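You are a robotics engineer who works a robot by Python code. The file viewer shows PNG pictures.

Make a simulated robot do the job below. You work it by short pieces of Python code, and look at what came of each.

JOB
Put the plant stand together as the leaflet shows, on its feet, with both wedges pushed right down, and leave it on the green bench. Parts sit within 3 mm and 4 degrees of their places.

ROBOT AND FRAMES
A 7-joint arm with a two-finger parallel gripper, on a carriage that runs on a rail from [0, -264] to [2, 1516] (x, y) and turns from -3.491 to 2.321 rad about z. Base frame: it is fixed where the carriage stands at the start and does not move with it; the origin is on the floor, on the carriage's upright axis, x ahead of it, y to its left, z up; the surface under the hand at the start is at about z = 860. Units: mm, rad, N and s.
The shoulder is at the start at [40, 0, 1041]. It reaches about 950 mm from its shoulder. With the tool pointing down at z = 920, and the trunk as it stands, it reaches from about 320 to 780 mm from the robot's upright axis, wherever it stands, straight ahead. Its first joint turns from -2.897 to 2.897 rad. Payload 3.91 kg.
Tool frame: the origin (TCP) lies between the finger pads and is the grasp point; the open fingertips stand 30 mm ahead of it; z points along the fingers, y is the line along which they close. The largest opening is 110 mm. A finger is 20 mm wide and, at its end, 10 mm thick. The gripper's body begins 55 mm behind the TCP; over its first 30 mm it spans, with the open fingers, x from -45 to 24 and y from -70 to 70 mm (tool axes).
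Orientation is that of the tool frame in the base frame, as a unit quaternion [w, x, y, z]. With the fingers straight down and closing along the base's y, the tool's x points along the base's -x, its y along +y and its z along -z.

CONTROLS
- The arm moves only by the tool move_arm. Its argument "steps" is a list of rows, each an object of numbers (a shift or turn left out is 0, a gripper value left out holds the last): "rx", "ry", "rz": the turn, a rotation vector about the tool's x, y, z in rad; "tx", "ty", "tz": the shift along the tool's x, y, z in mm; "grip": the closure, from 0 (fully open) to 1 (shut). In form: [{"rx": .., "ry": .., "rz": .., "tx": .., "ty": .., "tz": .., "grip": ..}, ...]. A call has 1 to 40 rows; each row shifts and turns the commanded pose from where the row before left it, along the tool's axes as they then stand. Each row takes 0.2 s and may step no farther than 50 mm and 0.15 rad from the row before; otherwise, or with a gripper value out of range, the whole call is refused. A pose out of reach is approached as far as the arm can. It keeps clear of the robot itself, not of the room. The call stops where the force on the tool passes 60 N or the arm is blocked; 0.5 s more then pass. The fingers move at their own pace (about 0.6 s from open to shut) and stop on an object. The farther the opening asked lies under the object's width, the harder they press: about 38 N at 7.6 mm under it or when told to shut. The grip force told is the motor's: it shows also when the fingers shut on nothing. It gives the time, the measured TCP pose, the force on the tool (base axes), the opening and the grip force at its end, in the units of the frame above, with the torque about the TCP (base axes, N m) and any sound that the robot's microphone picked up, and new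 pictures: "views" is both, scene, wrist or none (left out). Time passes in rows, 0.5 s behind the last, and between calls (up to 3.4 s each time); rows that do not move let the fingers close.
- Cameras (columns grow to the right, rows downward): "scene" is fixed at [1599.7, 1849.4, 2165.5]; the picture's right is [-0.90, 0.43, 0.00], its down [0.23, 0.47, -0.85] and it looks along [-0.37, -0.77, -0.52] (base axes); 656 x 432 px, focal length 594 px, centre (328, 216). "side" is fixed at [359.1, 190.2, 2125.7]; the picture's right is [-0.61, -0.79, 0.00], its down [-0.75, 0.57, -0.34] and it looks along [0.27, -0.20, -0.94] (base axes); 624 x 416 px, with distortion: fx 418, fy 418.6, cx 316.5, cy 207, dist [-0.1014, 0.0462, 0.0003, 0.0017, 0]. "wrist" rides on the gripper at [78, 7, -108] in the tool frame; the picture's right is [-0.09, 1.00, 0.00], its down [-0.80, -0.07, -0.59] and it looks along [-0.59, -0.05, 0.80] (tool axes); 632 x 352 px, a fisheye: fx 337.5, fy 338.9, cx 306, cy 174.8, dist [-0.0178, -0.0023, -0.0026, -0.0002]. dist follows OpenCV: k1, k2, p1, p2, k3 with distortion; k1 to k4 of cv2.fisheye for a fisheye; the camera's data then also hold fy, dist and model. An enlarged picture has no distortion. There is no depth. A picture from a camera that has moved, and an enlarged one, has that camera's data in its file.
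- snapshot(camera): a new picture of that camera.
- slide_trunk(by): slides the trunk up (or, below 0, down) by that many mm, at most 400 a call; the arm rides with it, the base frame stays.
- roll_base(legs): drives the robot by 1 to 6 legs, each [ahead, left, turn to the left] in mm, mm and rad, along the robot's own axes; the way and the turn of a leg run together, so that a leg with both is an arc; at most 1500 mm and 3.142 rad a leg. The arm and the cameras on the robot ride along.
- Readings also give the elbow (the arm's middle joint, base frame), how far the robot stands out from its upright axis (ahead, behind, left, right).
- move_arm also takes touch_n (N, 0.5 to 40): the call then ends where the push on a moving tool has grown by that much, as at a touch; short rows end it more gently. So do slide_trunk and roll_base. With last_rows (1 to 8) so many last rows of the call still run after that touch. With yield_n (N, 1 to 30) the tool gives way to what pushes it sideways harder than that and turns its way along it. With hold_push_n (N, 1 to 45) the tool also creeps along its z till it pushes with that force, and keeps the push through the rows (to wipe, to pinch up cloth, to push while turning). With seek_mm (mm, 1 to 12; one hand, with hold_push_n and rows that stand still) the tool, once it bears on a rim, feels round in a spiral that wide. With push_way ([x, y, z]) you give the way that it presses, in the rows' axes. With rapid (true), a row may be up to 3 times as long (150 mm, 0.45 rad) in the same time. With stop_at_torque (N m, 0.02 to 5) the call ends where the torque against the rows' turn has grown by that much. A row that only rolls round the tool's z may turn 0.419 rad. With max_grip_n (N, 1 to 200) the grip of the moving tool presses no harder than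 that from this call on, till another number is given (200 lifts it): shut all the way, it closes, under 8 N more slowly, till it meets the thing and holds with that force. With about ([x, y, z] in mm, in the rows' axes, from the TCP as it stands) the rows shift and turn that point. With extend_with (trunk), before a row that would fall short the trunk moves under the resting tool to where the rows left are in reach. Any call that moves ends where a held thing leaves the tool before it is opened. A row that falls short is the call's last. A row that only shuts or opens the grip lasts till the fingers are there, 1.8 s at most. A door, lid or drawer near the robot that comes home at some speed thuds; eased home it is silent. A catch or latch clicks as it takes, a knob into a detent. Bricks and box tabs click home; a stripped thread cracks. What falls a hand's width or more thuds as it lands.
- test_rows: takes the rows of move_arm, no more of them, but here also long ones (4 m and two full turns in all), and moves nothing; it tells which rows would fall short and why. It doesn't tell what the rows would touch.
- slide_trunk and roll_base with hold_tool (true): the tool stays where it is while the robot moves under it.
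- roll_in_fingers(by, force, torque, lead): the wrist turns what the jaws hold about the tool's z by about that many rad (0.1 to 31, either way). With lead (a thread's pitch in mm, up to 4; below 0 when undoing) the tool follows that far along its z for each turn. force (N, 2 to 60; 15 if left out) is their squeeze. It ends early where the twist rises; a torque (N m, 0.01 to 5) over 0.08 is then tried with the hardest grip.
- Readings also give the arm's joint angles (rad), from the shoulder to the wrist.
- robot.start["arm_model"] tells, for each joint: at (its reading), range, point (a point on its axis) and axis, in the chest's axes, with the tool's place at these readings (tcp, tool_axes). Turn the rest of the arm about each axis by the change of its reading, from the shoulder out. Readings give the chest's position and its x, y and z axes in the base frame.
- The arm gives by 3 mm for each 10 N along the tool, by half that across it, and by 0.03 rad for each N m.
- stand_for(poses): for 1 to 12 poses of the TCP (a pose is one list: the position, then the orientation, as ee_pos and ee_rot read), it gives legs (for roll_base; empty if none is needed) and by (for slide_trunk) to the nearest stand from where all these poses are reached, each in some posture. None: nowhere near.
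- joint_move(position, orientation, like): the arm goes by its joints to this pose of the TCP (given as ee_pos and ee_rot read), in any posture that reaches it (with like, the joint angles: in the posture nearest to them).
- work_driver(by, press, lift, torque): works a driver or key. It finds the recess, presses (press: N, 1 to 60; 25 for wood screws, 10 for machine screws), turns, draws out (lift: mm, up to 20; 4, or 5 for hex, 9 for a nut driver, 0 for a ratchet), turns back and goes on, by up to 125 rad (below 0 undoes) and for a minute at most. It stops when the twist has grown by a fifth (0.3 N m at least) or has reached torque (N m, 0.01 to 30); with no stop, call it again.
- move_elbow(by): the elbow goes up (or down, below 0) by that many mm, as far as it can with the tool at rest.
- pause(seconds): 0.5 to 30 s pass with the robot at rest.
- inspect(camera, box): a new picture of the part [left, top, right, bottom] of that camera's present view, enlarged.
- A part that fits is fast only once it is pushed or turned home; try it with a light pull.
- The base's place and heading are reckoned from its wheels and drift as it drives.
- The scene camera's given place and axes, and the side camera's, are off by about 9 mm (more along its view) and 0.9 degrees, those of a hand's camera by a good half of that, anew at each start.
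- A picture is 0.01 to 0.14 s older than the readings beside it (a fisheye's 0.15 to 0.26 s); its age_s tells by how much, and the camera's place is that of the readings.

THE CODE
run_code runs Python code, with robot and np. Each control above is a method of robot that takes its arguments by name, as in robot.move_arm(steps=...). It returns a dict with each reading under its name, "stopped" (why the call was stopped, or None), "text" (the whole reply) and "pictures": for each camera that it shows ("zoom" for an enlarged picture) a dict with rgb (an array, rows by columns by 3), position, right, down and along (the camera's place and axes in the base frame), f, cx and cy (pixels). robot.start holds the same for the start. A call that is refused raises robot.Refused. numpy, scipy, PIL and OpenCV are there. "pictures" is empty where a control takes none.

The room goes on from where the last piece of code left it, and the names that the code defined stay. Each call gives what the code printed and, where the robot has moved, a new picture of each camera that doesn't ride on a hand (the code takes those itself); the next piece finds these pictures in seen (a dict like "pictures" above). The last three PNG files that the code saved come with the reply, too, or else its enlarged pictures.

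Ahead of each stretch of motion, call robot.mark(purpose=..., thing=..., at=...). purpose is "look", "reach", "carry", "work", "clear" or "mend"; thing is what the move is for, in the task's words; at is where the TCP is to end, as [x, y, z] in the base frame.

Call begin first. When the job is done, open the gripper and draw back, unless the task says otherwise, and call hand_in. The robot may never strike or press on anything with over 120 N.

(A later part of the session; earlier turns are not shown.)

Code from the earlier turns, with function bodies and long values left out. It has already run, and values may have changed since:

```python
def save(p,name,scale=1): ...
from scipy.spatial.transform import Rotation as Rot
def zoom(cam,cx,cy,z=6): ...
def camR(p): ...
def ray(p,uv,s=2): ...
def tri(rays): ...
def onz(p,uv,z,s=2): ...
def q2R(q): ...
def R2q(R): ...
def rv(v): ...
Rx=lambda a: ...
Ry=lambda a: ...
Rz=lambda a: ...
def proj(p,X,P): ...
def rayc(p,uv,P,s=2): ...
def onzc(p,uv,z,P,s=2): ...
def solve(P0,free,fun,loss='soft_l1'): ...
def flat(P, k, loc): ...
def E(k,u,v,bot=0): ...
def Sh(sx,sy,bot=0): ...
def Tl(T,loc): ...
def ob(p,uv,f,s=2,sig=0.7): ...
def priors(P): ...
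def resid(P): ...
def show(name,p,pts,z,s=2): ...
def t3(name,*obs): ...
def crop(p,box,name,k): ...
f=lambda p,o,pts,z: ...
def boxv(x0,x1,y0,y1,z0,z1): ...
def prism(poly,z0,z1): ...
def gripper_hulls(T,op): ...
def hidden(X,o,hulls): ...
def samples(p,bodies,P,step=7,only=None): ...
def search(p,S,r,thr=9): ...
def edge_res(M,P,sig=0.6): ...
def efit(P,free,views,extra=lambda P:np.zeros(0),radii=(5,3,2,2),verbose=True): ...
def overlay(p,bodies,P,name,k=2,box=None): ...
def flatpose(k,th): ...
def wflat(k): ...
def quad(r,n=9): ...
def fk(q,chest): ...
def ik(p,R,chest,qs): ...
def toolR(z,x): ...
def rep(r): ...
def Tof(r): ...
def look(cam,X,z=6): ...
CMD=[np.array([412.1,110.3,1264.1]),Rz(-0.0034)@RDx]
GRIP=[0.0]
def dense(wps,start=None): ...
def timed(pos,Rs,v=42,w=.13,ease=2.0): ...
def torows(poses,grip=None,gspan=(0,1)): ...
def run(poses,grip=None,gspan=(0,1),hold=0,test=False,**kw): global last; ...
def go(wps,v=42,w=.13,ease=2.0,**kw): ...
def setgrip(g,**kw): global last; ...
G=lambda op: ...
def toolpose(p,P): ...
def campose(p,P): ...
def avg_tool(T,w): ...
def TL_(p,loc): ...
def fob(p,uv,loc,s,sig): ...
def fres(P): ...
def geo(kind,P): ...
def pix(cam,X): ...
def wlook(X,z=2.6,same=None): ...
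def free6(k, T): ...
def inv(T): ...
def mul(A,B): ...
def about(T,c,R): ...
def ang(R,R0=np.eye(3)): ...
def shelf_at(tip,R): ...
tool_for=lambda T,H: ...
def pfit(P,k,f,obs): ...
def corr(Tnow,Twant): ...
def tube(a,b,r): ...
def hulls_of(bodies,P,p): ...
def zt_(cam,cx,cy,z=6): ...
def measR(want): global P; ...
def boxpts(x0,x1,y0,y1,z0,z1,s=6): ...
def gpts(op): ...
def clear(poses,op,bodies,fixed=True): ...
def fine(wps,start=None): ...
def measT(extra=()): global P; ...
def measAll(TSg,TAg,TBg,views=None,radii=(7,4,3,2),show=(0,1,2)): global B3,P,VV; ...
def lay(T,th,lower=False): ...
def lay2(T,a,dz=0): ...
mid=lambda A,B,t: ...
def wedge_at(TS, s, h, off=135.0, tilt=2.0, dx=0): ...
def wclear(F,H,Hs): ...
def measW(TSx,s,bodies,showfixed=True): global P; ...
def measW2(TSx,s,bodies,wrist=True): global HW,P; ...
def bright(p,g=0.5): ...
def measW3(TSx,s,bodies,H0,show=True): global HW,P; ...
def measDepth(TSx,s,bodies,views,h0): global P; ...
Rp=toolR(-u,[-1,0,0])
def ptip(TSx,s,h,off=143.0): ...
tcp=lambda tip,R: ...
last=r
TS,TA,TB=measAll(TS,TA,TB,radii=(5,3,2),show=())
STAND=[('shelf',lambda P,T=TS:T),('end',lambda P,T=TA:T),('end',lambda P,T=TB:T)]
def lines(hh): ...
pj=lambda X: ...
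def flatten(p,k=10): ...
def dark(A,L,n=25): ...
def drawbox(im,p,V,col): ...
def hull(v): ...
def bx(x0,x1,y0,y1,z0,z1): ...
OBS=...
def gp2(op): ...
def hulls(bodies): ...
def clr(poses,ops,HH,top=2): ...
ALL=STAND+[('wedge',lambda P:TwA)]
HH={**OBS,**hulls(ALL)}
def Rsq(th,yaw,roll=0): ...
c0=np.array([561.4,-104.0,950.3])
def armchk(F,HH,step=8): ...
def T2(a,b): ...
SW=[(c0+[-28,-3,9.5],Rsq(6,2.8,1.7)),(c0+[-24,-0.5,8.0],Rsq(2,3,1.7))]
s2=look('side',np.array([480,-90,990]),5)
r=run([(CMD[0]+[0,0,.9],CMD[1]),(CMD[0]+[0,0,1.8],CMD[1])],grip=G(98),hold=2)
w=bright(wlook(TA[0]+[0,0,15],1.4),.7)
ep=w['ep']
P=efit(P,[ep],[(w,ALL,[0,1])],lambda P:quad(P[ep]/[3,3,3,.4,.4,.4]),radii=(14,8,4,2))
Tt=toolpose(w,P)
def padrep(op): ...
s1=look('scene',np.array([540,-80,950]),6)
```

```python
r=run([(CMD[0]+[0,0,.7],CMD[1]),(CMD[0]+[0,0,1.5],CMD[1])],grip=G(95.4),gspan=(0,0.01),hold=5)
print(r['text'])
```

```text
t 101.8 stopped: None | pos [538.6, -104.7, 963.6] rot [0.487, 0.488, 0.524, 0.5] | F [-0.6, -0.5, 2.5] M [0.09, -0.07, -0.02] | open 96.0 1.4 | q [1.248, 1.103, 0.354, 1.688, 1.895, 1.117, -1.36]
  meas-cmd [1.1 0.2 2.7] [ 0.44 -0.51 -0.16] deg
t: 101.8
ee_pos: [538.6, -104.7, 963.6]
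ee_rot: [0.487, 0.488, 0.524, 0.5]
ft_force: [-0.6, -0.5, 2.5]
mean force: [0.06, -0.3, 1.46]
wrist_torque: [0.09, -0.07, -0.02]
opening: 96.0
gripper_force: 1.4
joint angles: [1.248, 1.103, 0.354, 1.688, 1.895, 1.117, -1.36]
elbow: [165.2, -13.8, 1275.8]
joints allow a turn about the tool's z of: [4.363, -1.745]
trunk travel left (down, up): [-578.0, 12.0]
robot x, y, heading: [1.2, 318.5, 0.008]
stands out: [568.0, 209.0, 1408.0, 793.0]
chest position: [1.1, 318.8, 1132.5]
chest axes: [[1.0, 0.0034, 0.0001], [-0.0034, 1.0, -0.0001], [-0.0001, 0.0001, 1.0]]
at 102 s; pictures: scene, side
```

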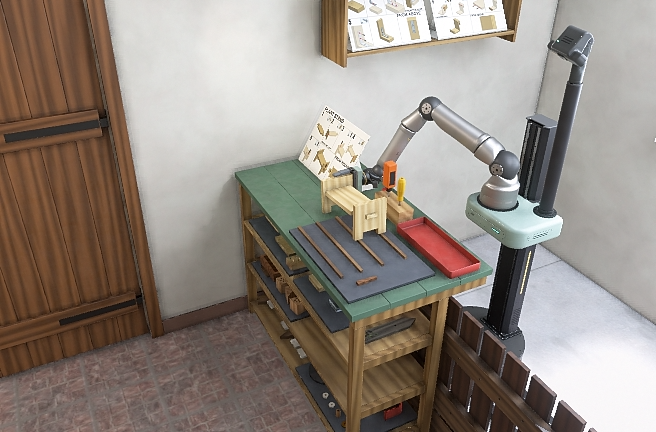

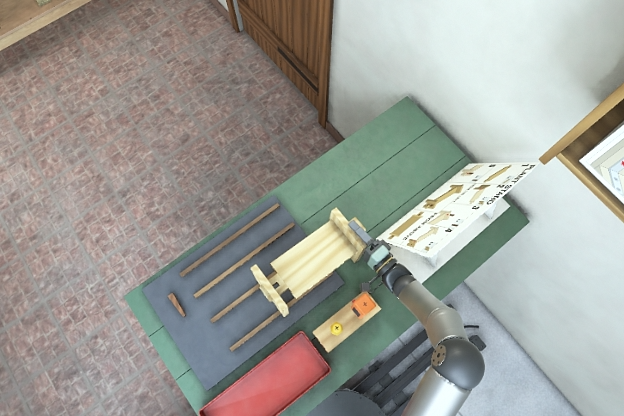

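```python
w=bright(wlook(TA[0]+[0,0,15],1.4),.7); ep=w['ep']
P=efit(P,[ep],[(w,ALL,[0,1])],lambda P:quad(P[ep]/[3,3,3,.4,.4,.4]),radii=(14,8,4,2))
Tt=toolpose(w,P); print('true-cmd',(Tt[0]-CMD[0]).round(1),ang(Tt[1],CMD[1])); padrep(last['opening'])
CMD[0]=Tt[0].copy()
TwA=wedge_at(TS,1,33.2-80,off=132.1,tilt=3.5); HH={**OBS,**hulls(ALL)}
print(Rp.round(3))
W2=[(c0+[-28,-4,12],Rsq(6,2.8,1.7)),(c0+[-32,-8,22],Rsq(20,1,1)),(c0+[-35,-10,32],Rsq(30,0,.5)),(c0+[-36,-12,48],Rsq(45,0)),(c0+[-33,-14,74],Rsq(62,0))]
pe=tcp(ptip(TS,1,54,142),Rp)
W3=[(pe+[-22,-1,4],mid(Rp,Rsq(75,0),.8)),(pe+[-8,0,8],mid(Rp,Rsq(75,0),.4)),(pe,Rp)]
F=fine(W2+W3); ops=np.interp(np.linspace(0,1,len(F)),[0,.6,.95],[110,110,0])
clr(F,ops,HH,1); go(W2+W3,test=True,v=28,w=.11)
```

```text
n 140 med|e| px 0.09 [140]
  e32 [ 0.19  0.   -2.01 -0.48  0.11  0.33] +- [0.32 0.16 0.17 0.13 0.16 0.14]
true-cmd [ 1.   0.2 -0.2] [ 0.01 -0.47  0.16]
upper inboard tip corner: x 7.5 off 118.9 up 56.0
lower inboard tip corner: x 5.2 off 130.5 up -39.3
[[-1.    0.   -0.  ]
 [-0.    1.    0.09]
 [ 0.    0.09 -1.  ]]
  up [(6.1, 'end1_3', 3), (19.5, 'wedge3_0', 2)]
  lo [(3.4, 'end1_2', 0), (5.7, 'end1_0', 0)]
  body [(5.8, 'end1_3', 6), (7.9, 'end1_4', 0)]
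  bump [(10.0, 'leaf', 11), (31.8, 'end1_3', 0)]
  wrist [(15.9, 'leaf', 15), (39.1, 'leafsup', 1)]
  cam [(4.2, 'driver', 0), (19.9, 'switch', 0)]
27 rows: every row is in reach
at 102 s; pictures: scene, side, 418_zoom.png
```

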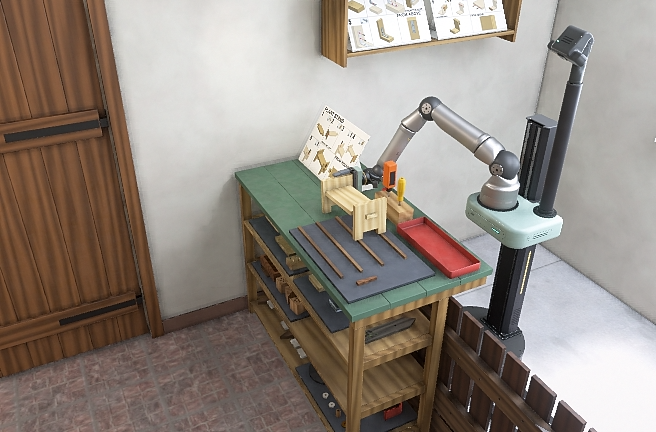

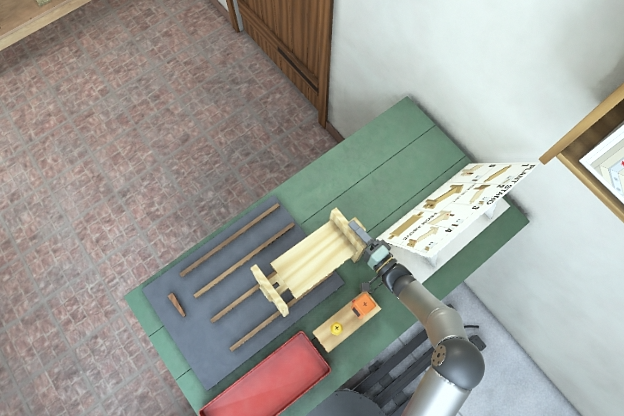

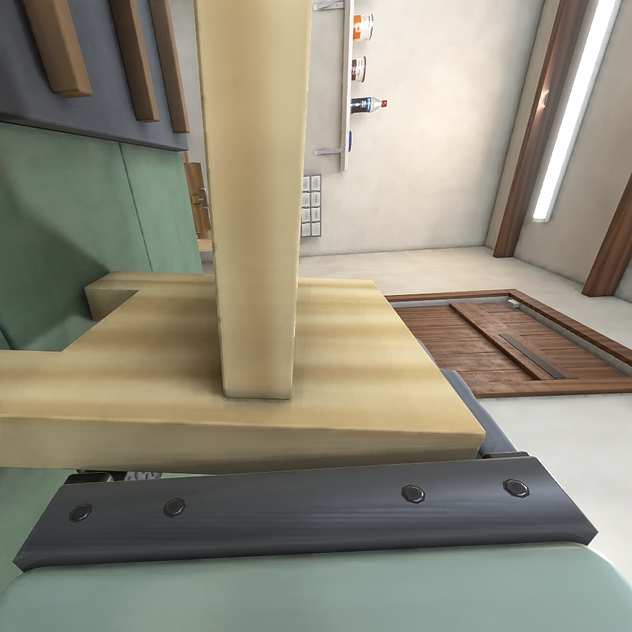

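```python
def goG(wps,prof,pre=0,v=42,w=.13,ease=2.0,hold=0,**kw):
    # prof: (fractions, openings) along the rows
    global last
    poses=timed(*dense(wps),v=v,w=w,ease=ease); rows=torows(poses,None,(0,1))
    for i,rw in enumerate(rows): rw['grip']=float(np.clip(G(np.interp((i+1)/len(rows),*prof)),0,1))
    rows=[{'tx':0.0,'grip':rows[0]['grip']}]*pre+rows+[{'tx':0.0}]*hold
    r=robot.move_arm(steps=rows,**kw); last=r; rep(r); GRIP[0]=G(prof[1][-1]); T=Tof(r)
    if r['stopped'] is None: CMD[:]=[poses[-1][0].copy(),poses[-1][1].copy()]
    else: CMD[:]=list(T); print(r['text'])
    print('  meas-cmd',(T[0]-CMD[0]).round(1),np.degrees(Rot.from_matrix(T[1]@CMD[1].T).as_rotvec()).round(2),'deg'); return r
def wfit(X,z,bodies,only,g=.7,name=None,radii=(14,8,4,2)):
    global P,w,Tt
    w=bright(wlook(np.array(X,float),z),g); ep=w['ep']
    P=efit(P,[ep],[(w,bodies,only)],lambda P:quad(P[ep]/[3,3,3,.4,.4,.4]),radii=radii)
    Tt=toolpose(w,P); print('true-cmd',(Tt[0]-CMD[0]).round(1),ang(Tt[1],CMD[1]))
    if name: overlay(w,bodies,P,name)
    return Tt
def tiprep(s=1):
    l=(Tt[0]+30*Tt[1][:,2]-TS[0])@TS[1]; print('fingertip: x %.1f off %.1f H %.2f'%(l[0],s*l[1],-l[2]-8.7))
robot.mark(purpose='mend',thing='first wedge',at=[float(x) for x in tcp(ptip(TS,1,32,141),Rp).round(0)])
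r=goG(W2+W3,([0,.62,.92],[110,110,0]),pre=1,v=28,w=.11)
wfit(TwA[0]+[0,0,-10],2.2,ALL,[0,1],g=.6,radii=(20,12,6,3)); tiprep()
Tw,Bx=measDepth(TS,1,STAND,[w],33.2-80); overlay(w,Bx,P,'a.png')
```

```text
t 108.1 stopped: None | pos [560.8, -118.2, 1042.3] rot [0.002, -0.002, 0.999, 0.046] | F [0.1, 0.3, -0.4] M [-0.02, 0.03, 0.03] | open 0.0 26.4 | q [0.663, 0.976, -0.141, 0.897, 0.194, 1.339, -0.798]
  meas-cmd [-0.8 -0.3  0.2] [ 0.13 -0.28  0.22] deg
n 264 med|e| px 0.18 [264]
  e33 [ 0.55 -1.66  0.67 -0.41 -0.05 -0.23] +- [0.14 0.09 0.18 0.06 0.08 0.06]
true-cmd [-0.3 -1.4  0.5] [-0.25 -0.45 -0.  ]
fingertip: x -0.0 off 143.5 H 54.64
head over tenon top 32.84  x 0.02 off 136.83 ang to upright [ 3.48 -0.1   0.08]
at 108 s; pictures: scene, side, a.png
```

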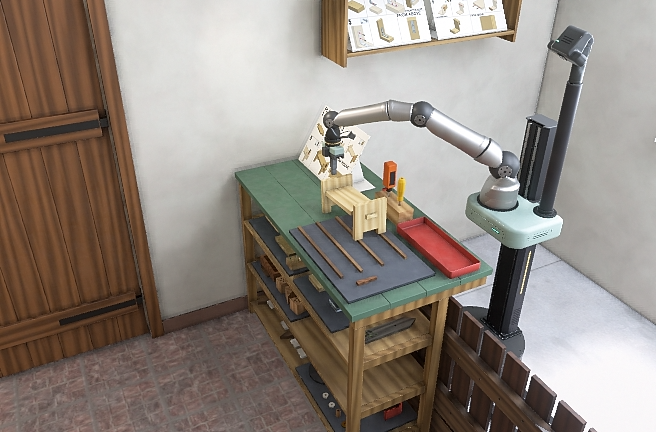

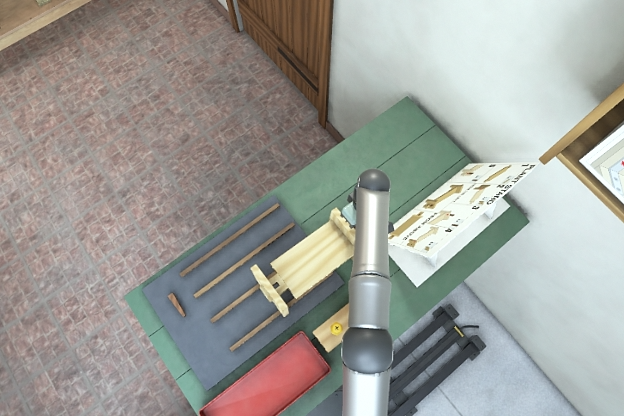

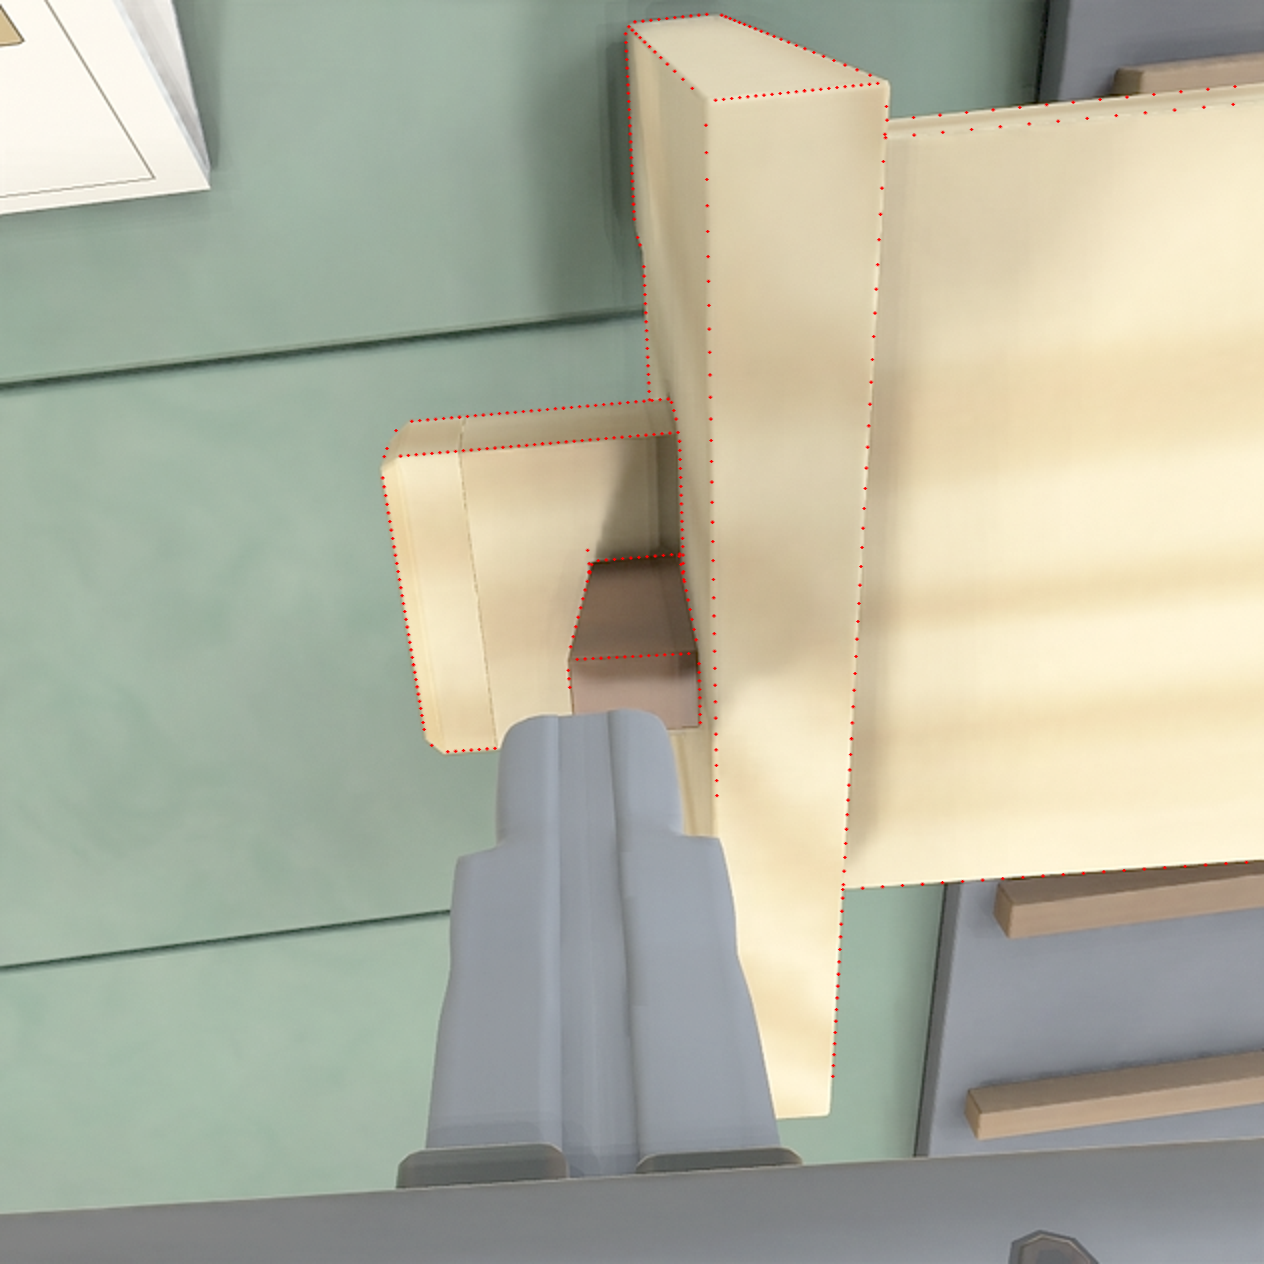

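```python
CMD[0]=Tt[0].copy()
robot.mark(purpose='work',thing='first wedge',at=[float(x) for x in tcp(ptip(TS,1,32,141.5),Rp).round(0)])
ps=[(tcp(ptip(TS,1,h,141.8),Rp),Rp) for h in (50,44,38.5,35,33,31.8,31.0)]
r=run(ps,hold=3); print(r['mean force'])
wfit(TwA[0]+[0,0,-10],2.2,ALL,[0,1],g=.6,radii=(12,6,3)); tiprep()
Tw,Bx=measDepth(TS,1,STAND,[w],32.5-80); overlay(w,Bx,P,'a.png')
```

```text
t 110.1 stopped: None | pos [560.7, -113.6, 1021.1] rot [0.004, -0.002, 0.999, 0.047] | F [0.5, 0.5, 2.8] M [0.03, -0.02, 0.01] | open 0.0 26.5 | q [0.658, 0.983, -0.138, 0.941, 0.197, 1.286, -0.798]
  meas-cmd [-0.9  2.1  1.9] [ 0.25 -0.51  0.2 ] deg
[1.29, -0.82, 1.87]
n 213 med|e| px 0.1 [213]
  e34 [ 0.55 -0.75 -0.04 -0.33 -0.55  0.13] +- [0.16 0.08 0.18 0.06 0.14 0.05]
true-cmd [-0.   1.2  1.8] [-0.09 -1.08  0.27]
fingertip: x 0.5 off 140.5 H 32.68
head over tenon top 31.47  x -0.03 off 136.85 ang to upright [ 3.67  0.04 -0.03]
at 110 s; pictures: scene, side, a.png
```

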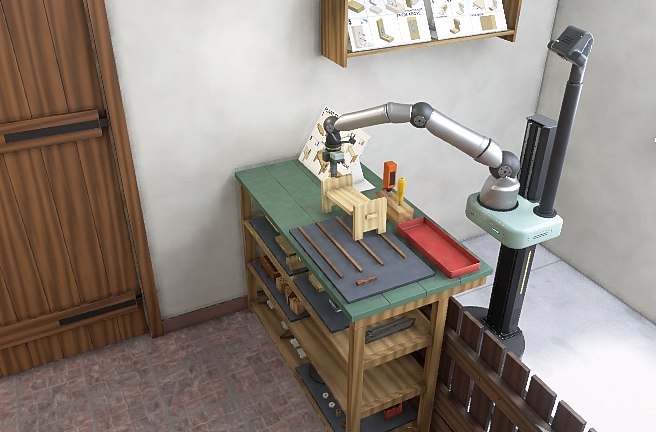

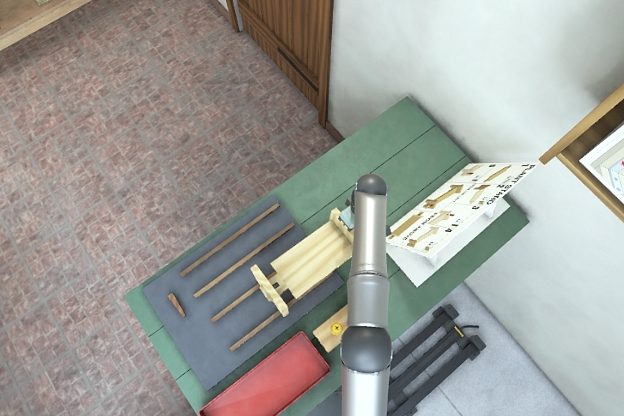

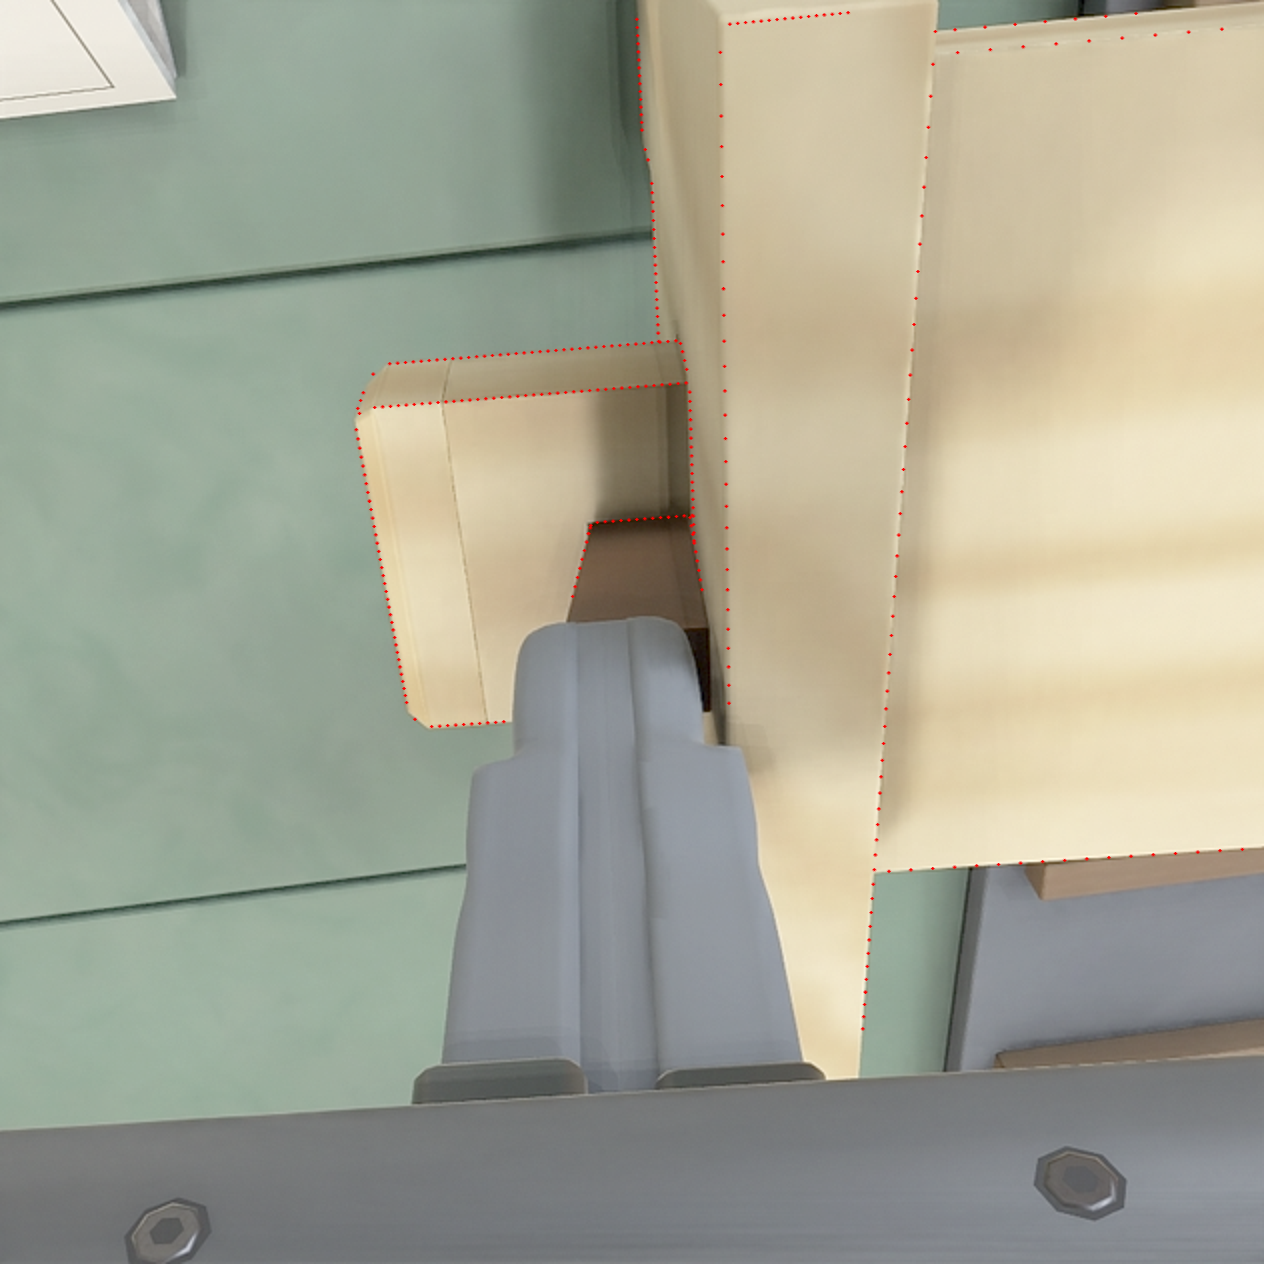

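```python
ps=[(tcp(ptip(TS,1,h,142.2),Rp),Rp) for h in (30.4,29.8)]
r=run(ps,hold=3); print(r['mean force'])
wfit(TwA[0]+[0,0,-10],2.2,ALL,[0,1],g=.6,radii=(12,6,3)); tiprep()
TS1,TA1,TB1=measAll(TS,TA,TB,radii=(4,3,2),show=(0,1,3))
```

```text
t 111.2 stopped: None | pos [561.0, -113.8, 1020.6] rot [0.002, -0.001, 0.999, 0.047] | F [-0.5, 0.3, 3.7] M [0.05, -0.01, 0.03] | open 0.0 26.6 | q [0.658, 0.988, -0.138, 0.932, 0.197, 1.292, -0.798]
  meas-cmd [-0.6  2.2  2.7] [ 0.25 -0.27  0.1 ] deg
[-0.66, -0.33, 4.02]
n 215 med|e| px 0.11 [215]
  e35 [ 0.   -0.31 -0.39 -0.3  -0.7   0.13] +- [0.17 0.08 0.18 0.06 0.15 0.05]
true-cmd [0.2 1.6 2.6] [-0.04 -1.04  0.26]
fingertip: x 0.7 off 140.4 H 32.21
A in shelf [ -0.4 119.1  -0.4] [-0.26  0.04 -0.29] at [560.3 -86.8 952.2] feet edge [560.3 -69.8 858.9]
B in shelf [  -0.4 -153.5    0. ] [-2.25  0.12 -0.51] at [561.2 184.7 976.3] feet edge [561.3 198.5 882.4]
shelf [561.   31.8 962.5] [ 5.16  0.02 -0.18] nudges [-0.5  0.  -0.   0.  -0.  -0.2] [-0.9 -0.  -0.   0.3 -0.1 -0.1] [ 0.  -0.1  0.   0.1  0.  -0. ]
at 111 s; pictures: scene, side, a.png, b.png, c.png
```

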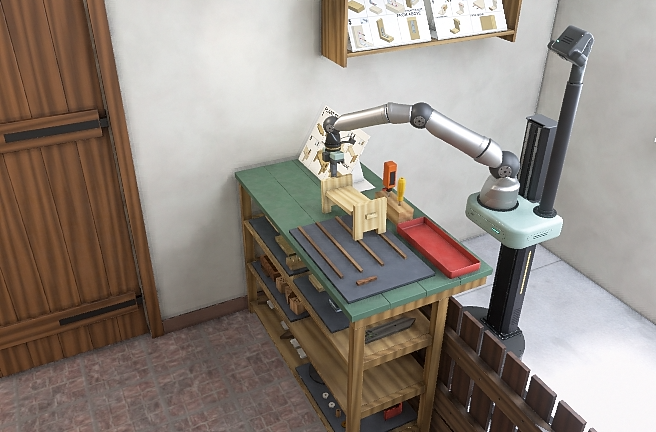

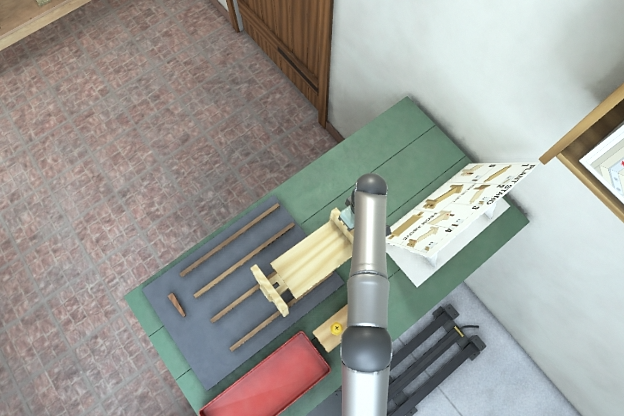

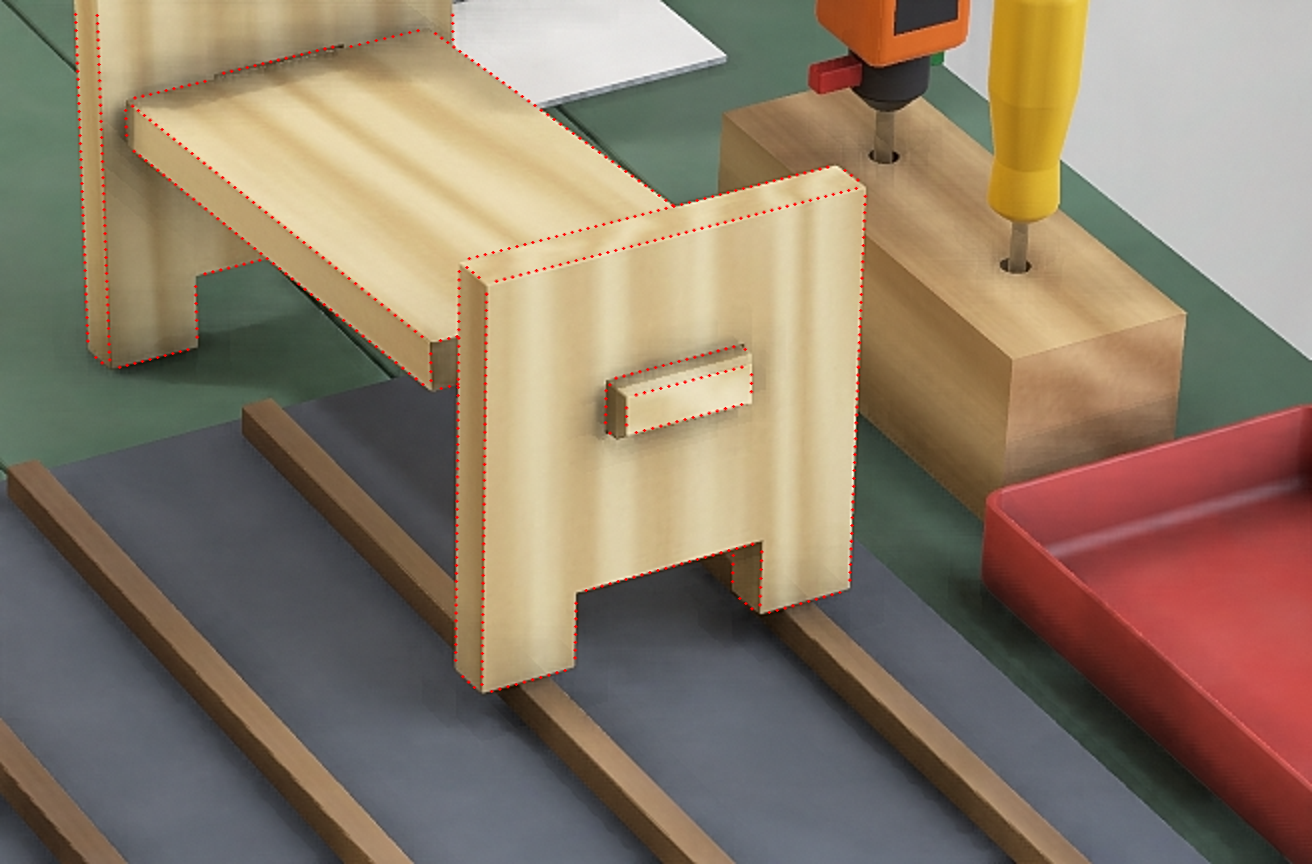

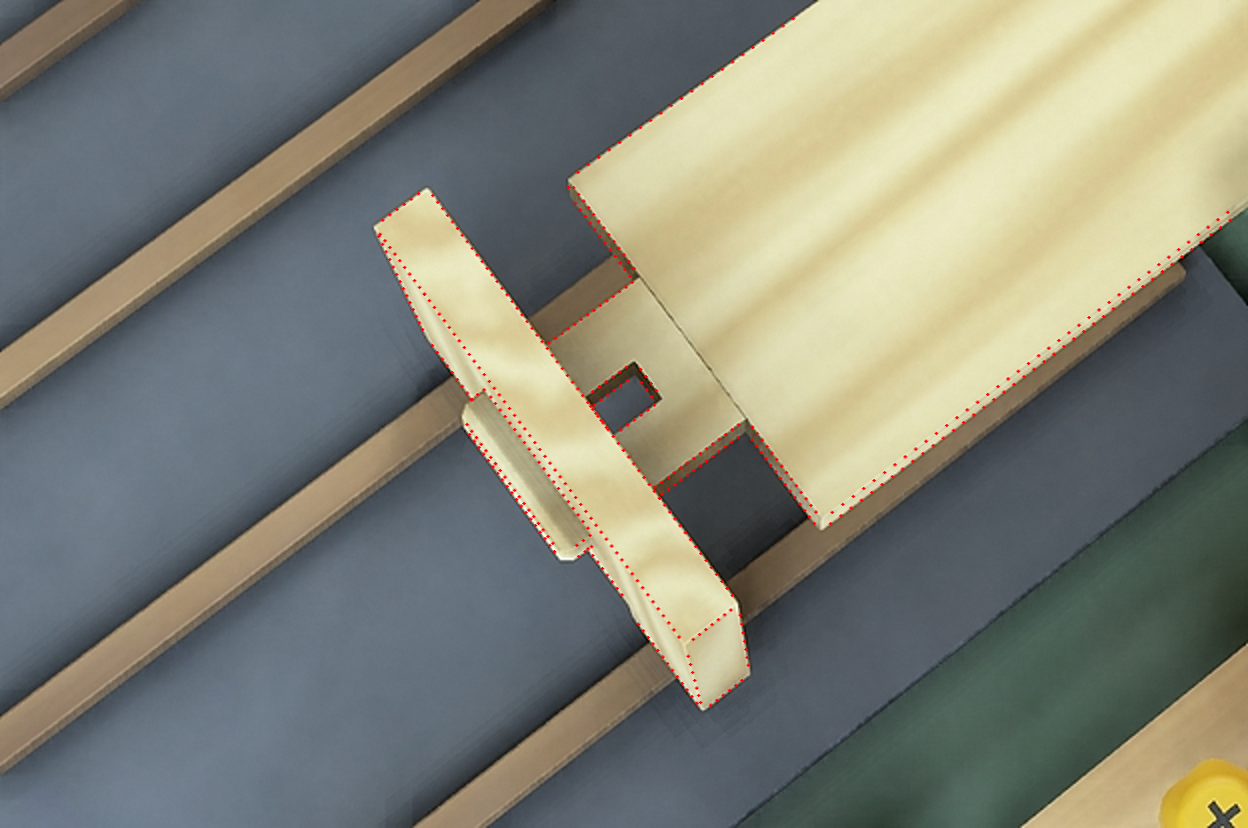

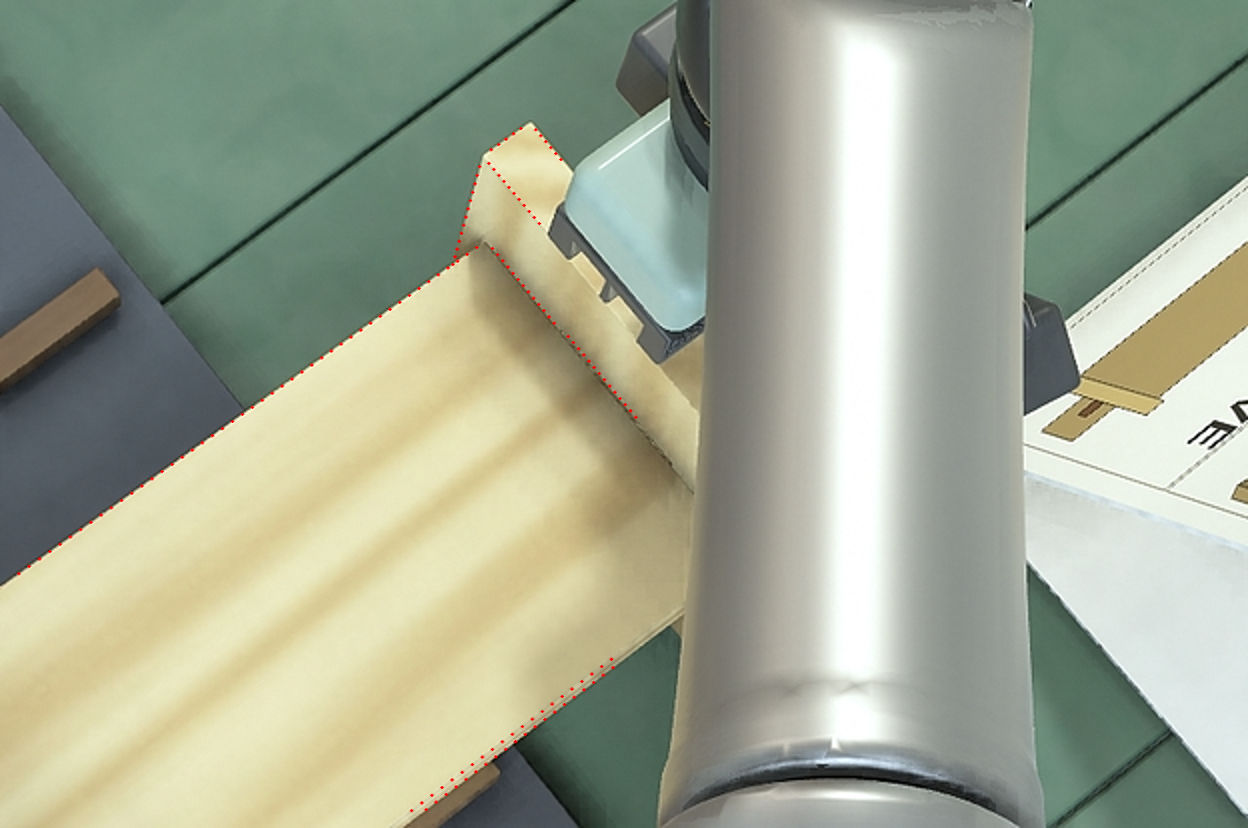

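```python
for z in (858,861):
    o_,d_=rayc(w,(177,98),P); print('leaflet corner',(o_+d_*(z-o_[2])/d_[2]).round(1))
TS,TA,TB=TS1,TA1,TB1
STAND=[('shelf',lambda P:TS),('end',lambda P:TA),('end',lambda P:TB)]
HA=31.9; TwA=wedge_at(TS,1,HA-80,off=132.1,tilt=3.5); ALL=STAND+[('wedge',lambda P:TwA)]; HH={**OBS,**hulls(ALL)}
CMD[0]=Tt[0].copy()+[0,0,-1.2]
upB=TB[1][:,1]; Rb=np.c_[-TB[1][:,0],-TB[1][:,2],-upB]; print(Rb.round(3),np.linalg.det(Rb))
topB=TB[0]+upB*55.6; pg=topB-upB*7
Wb=[(CMD[0]+[0,-2,30],CMD[1]),(CMD[0]+[0,25,62],CMD[1]),(pg+[0,-45,72],Rb),(pg+upB*45,Rb),(pg,Rb)]
F=fine(Wb); prof=([0,.22,.6],[0,0,44]); clr(F,np.interp(np.linspace(0,1,len(F)),*prof),HH,1)
go(Wb,test=True,v=36)
```

```text
leaflet corner [ 512.  -169.8  858. ]
leaflet corner [ 511.6 -169.3  861. ]
[[-1.   -0.01  0.  ]
 [-0.01  1.    0.05]
 [-0.    0.05 -1.  ]] 0.9999999999999993
  up [(-1.1, 'wedge3_0', 0), (3.0, 'end1_3', 0)]
  lo [(-0.5, 'wedge3_0', 0), (10.8, 'shelf0_5', 58)]
  body [(48.0, 'end2_3', 58), (68.3, 'end1_3', 0)]
  bump [(48.0, 'end2_3', 58), (68.4, 'end1_3', 0)]
  wrist [(95.0, 'end2_3', 58), (115.4, 'end1_3', 0)]
  cam [(68.7, 'screwd', 57), (84.5, 'leaf', 0)]
14 rows: every row is in reach
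at 111 s; pictures: scene, side
```

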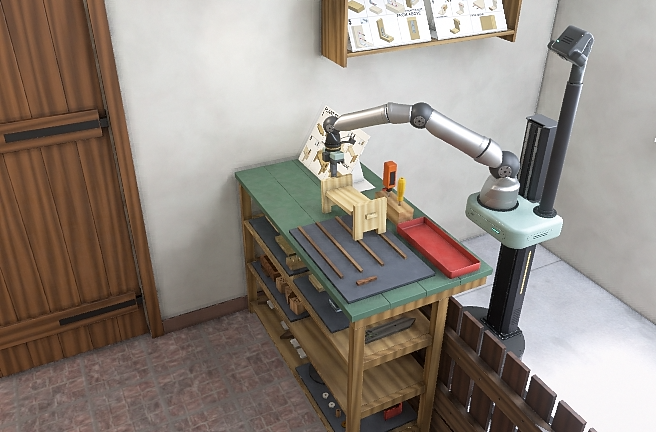

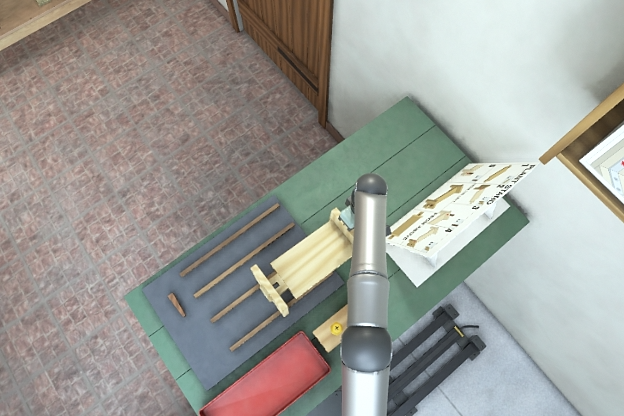

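```python
OBS['leaf']=hull([[x+e,y,z] for x,z in ((513,858),(358,1123)) for e in (0,-6) for y in (-590,-169)])
robot.mark(purpose='reach',thing='second end',at=[float(x) for x in pg.round(0)])
r=goG(Wb,prof,v=34,ease=2.5)
wfit(TB[0]+[0,-10,25],1.8,ALL,[0,2],g=.6,radii=(20,12,6,3),name='a.png')
print('TCP in B',((Tt[0]-TB[0])@TB[1]).round(1),ang(Tt[1],Rb))
```

```text
t 114.7 stopped: None | pos [558.9, 181.9, 1025.7] rot [0.003, -0.002, 1.0, 0.028] | F [-0.3, -0.5, 0.4] M [0.03, 0.01, 0.03] | open 43.7 0.0 | q [0.213, 0.574, -0.093, 1.693, 0.134, 0.892, -0.379]
  meas-cmd [-2.2 -0.3  0.9] [ 0.3  -0.22 -0.11] deg
n 237 med|e| px 0.16 [237]
  e36 [ 0.56 -0.42 -0.96  0.26 -0.19  0.1 ] +- [0.13 0.06 0.18 0.08 0.1  0.08]
true-cmd [-1.3 -1.1  0.6] [ 0.51 -0.48  0.08]
TCP in B [-1.3 49.3  1.1] [ 0.51 -0.48  0.08]
at 115 s; pictures: scene, side, a.png
```

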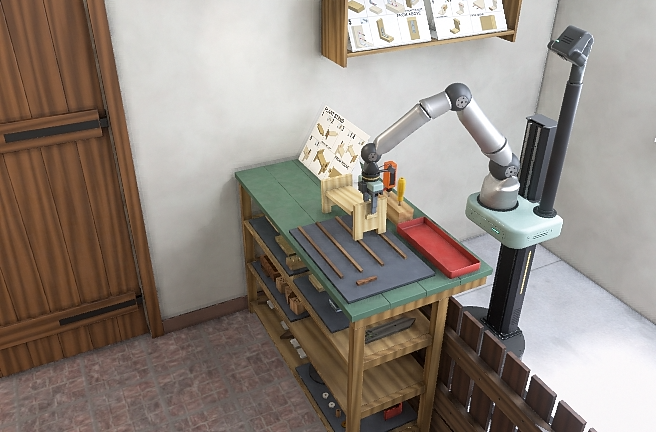

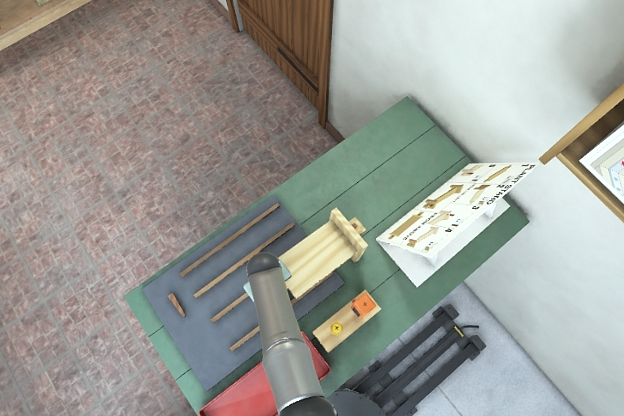

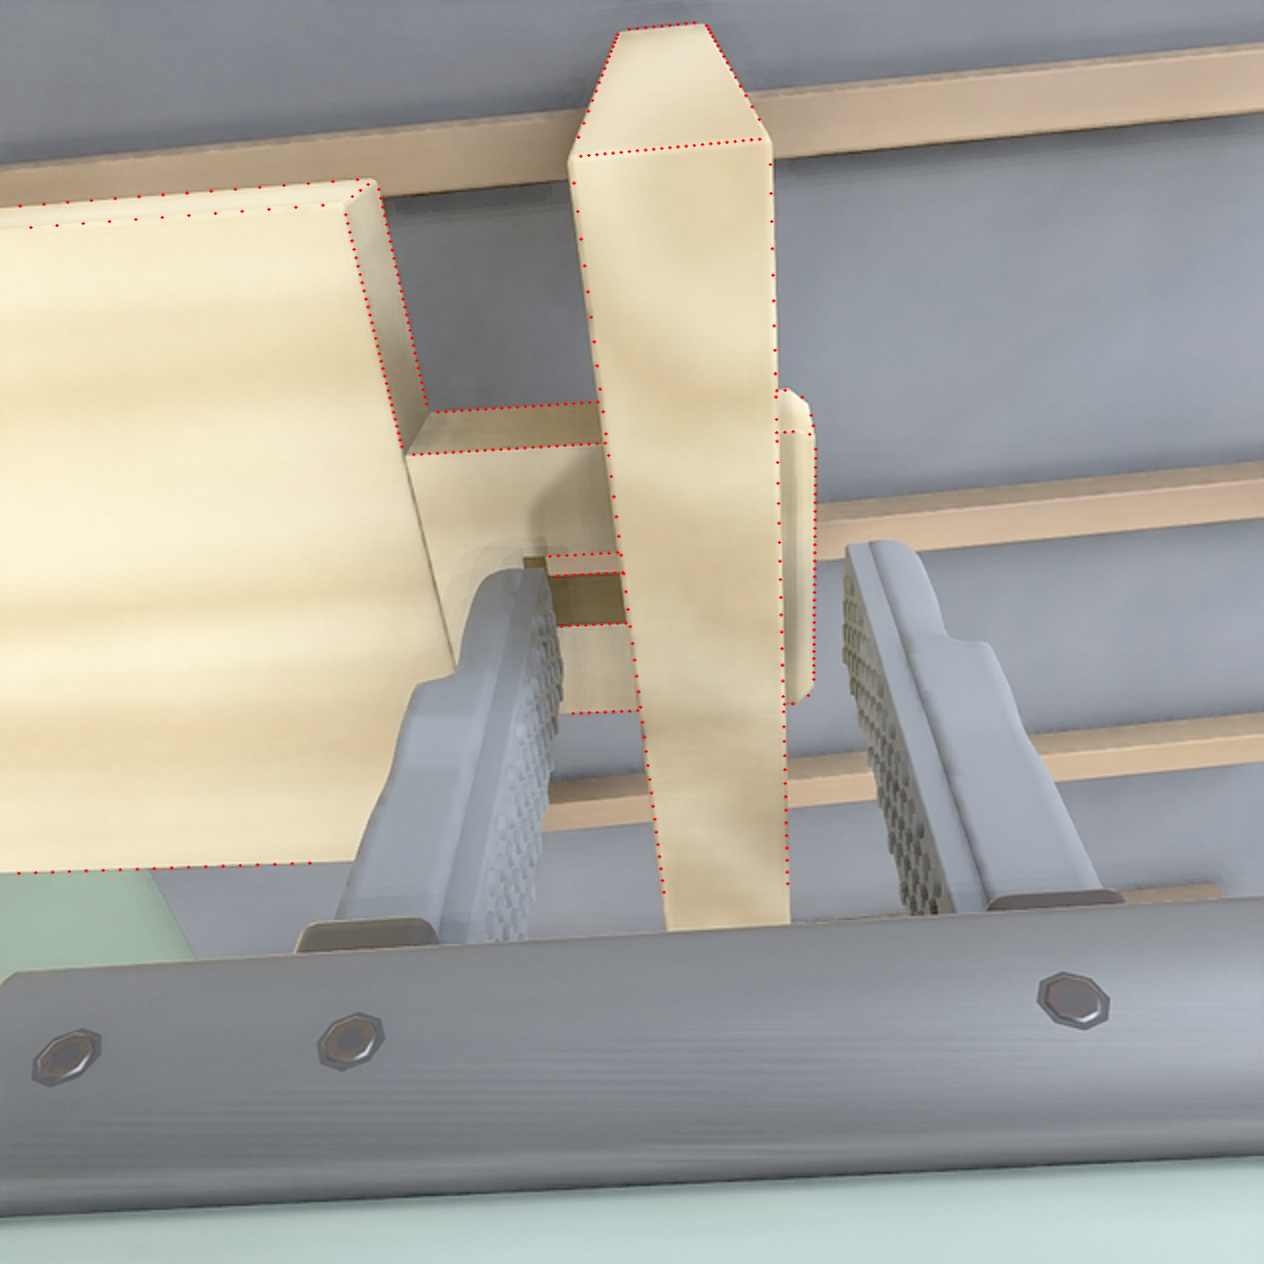

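```python
CMD[0]=Tt[0].copy(); CMD[1]=mid(CMD[1],Tt[1],.7)
pg=topB-upB*9.5
r=run([(CMD[0]*.5+pg*.5,CMD[1]),(pg,CMD[1])],grip=1.0,gspan=(0,.01),hold=3)
TS,TA,TB=measAll(TS,TA,TB,radii=(4,3,2),show=())
wfit(TB[0]+[0,-10,25],1.8,STAND,[0,2],g=.6,radii=(12,6,3),name='a.png')
HB=mul(inv(Tt),TB); print('TCP in B',((Tt[0]-TB[0])@TB[1]).round(1),ang(Tt[1],np.c_[-TB[1][:,0],-TB[1][:,2],-TB[1][:,1]]))
TwA=wedge_at(TS,1,HA-80,off=132.1,tilt=3.5)
sA=look('side',TwA[0],6); Tw,Bx=measDepth(TS,1,STAND,[sA],HA-80); overlay(sA,Bx,P,'b.png',6,(230,130,400,290))
```

```text
t 115.8 stopped: None | pos [559.8, 182.4, 1026.4] rot [0.002, -0.001, 1.0, 0.025] | F [-5.0, -1.1, 7.4] M [-0.1, 0.07, -0.05] | open 17.9 37.8 | q [0.206, 0.576, -0.096, 1.691, 0.131, 0.892, -0.37]
  meas-cmd [-1.3  0.   4.1] [-0.4   0.23 -0.28] deg
A in shelf [ -0.3 119.   -0.4] [-0.22  0.18 -0.05] at [560.4 -86.7 952.2] feet edge [560.5 -69.6 858.9]
B in shelf [  -0.1 -153.4    0. ] [-2.33  0.04 -0.45] at [561.6 184.6 976.4] feet edge [561.4 198.3 882.6]
shelf [561.1  31.8 962.6] [ 5.18  0.13 -0.19] nudges [ 0.1 -0.   0.1  0.   0.1 -0. ] [ 0.1  0.1  0.   0.1 -0.  -0.3] [ 0.4 -0.1  0.2 -0.   0.2 -0.1]
n 224 med|e| px 0.13 [224]
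  e37 [-0.07 -0.9  -1.45 -0.14 -0.17  0.08] +- [0.12 0.06 0.2  0.08 0.09 0.07]
true-cmd [-1.4 -0.3  3. ] [-0.51 -0.   -0.18]
TCP in B [-1.9 48.9  0. ] [-0.11 -0.53 -0.06]
head over tenon top 31.39  x 0.13 off 136.54 ang to upright [ 3.7  -0.5  -0.01]
at 116 s; pictures: scene, side, a.png, b.png
```

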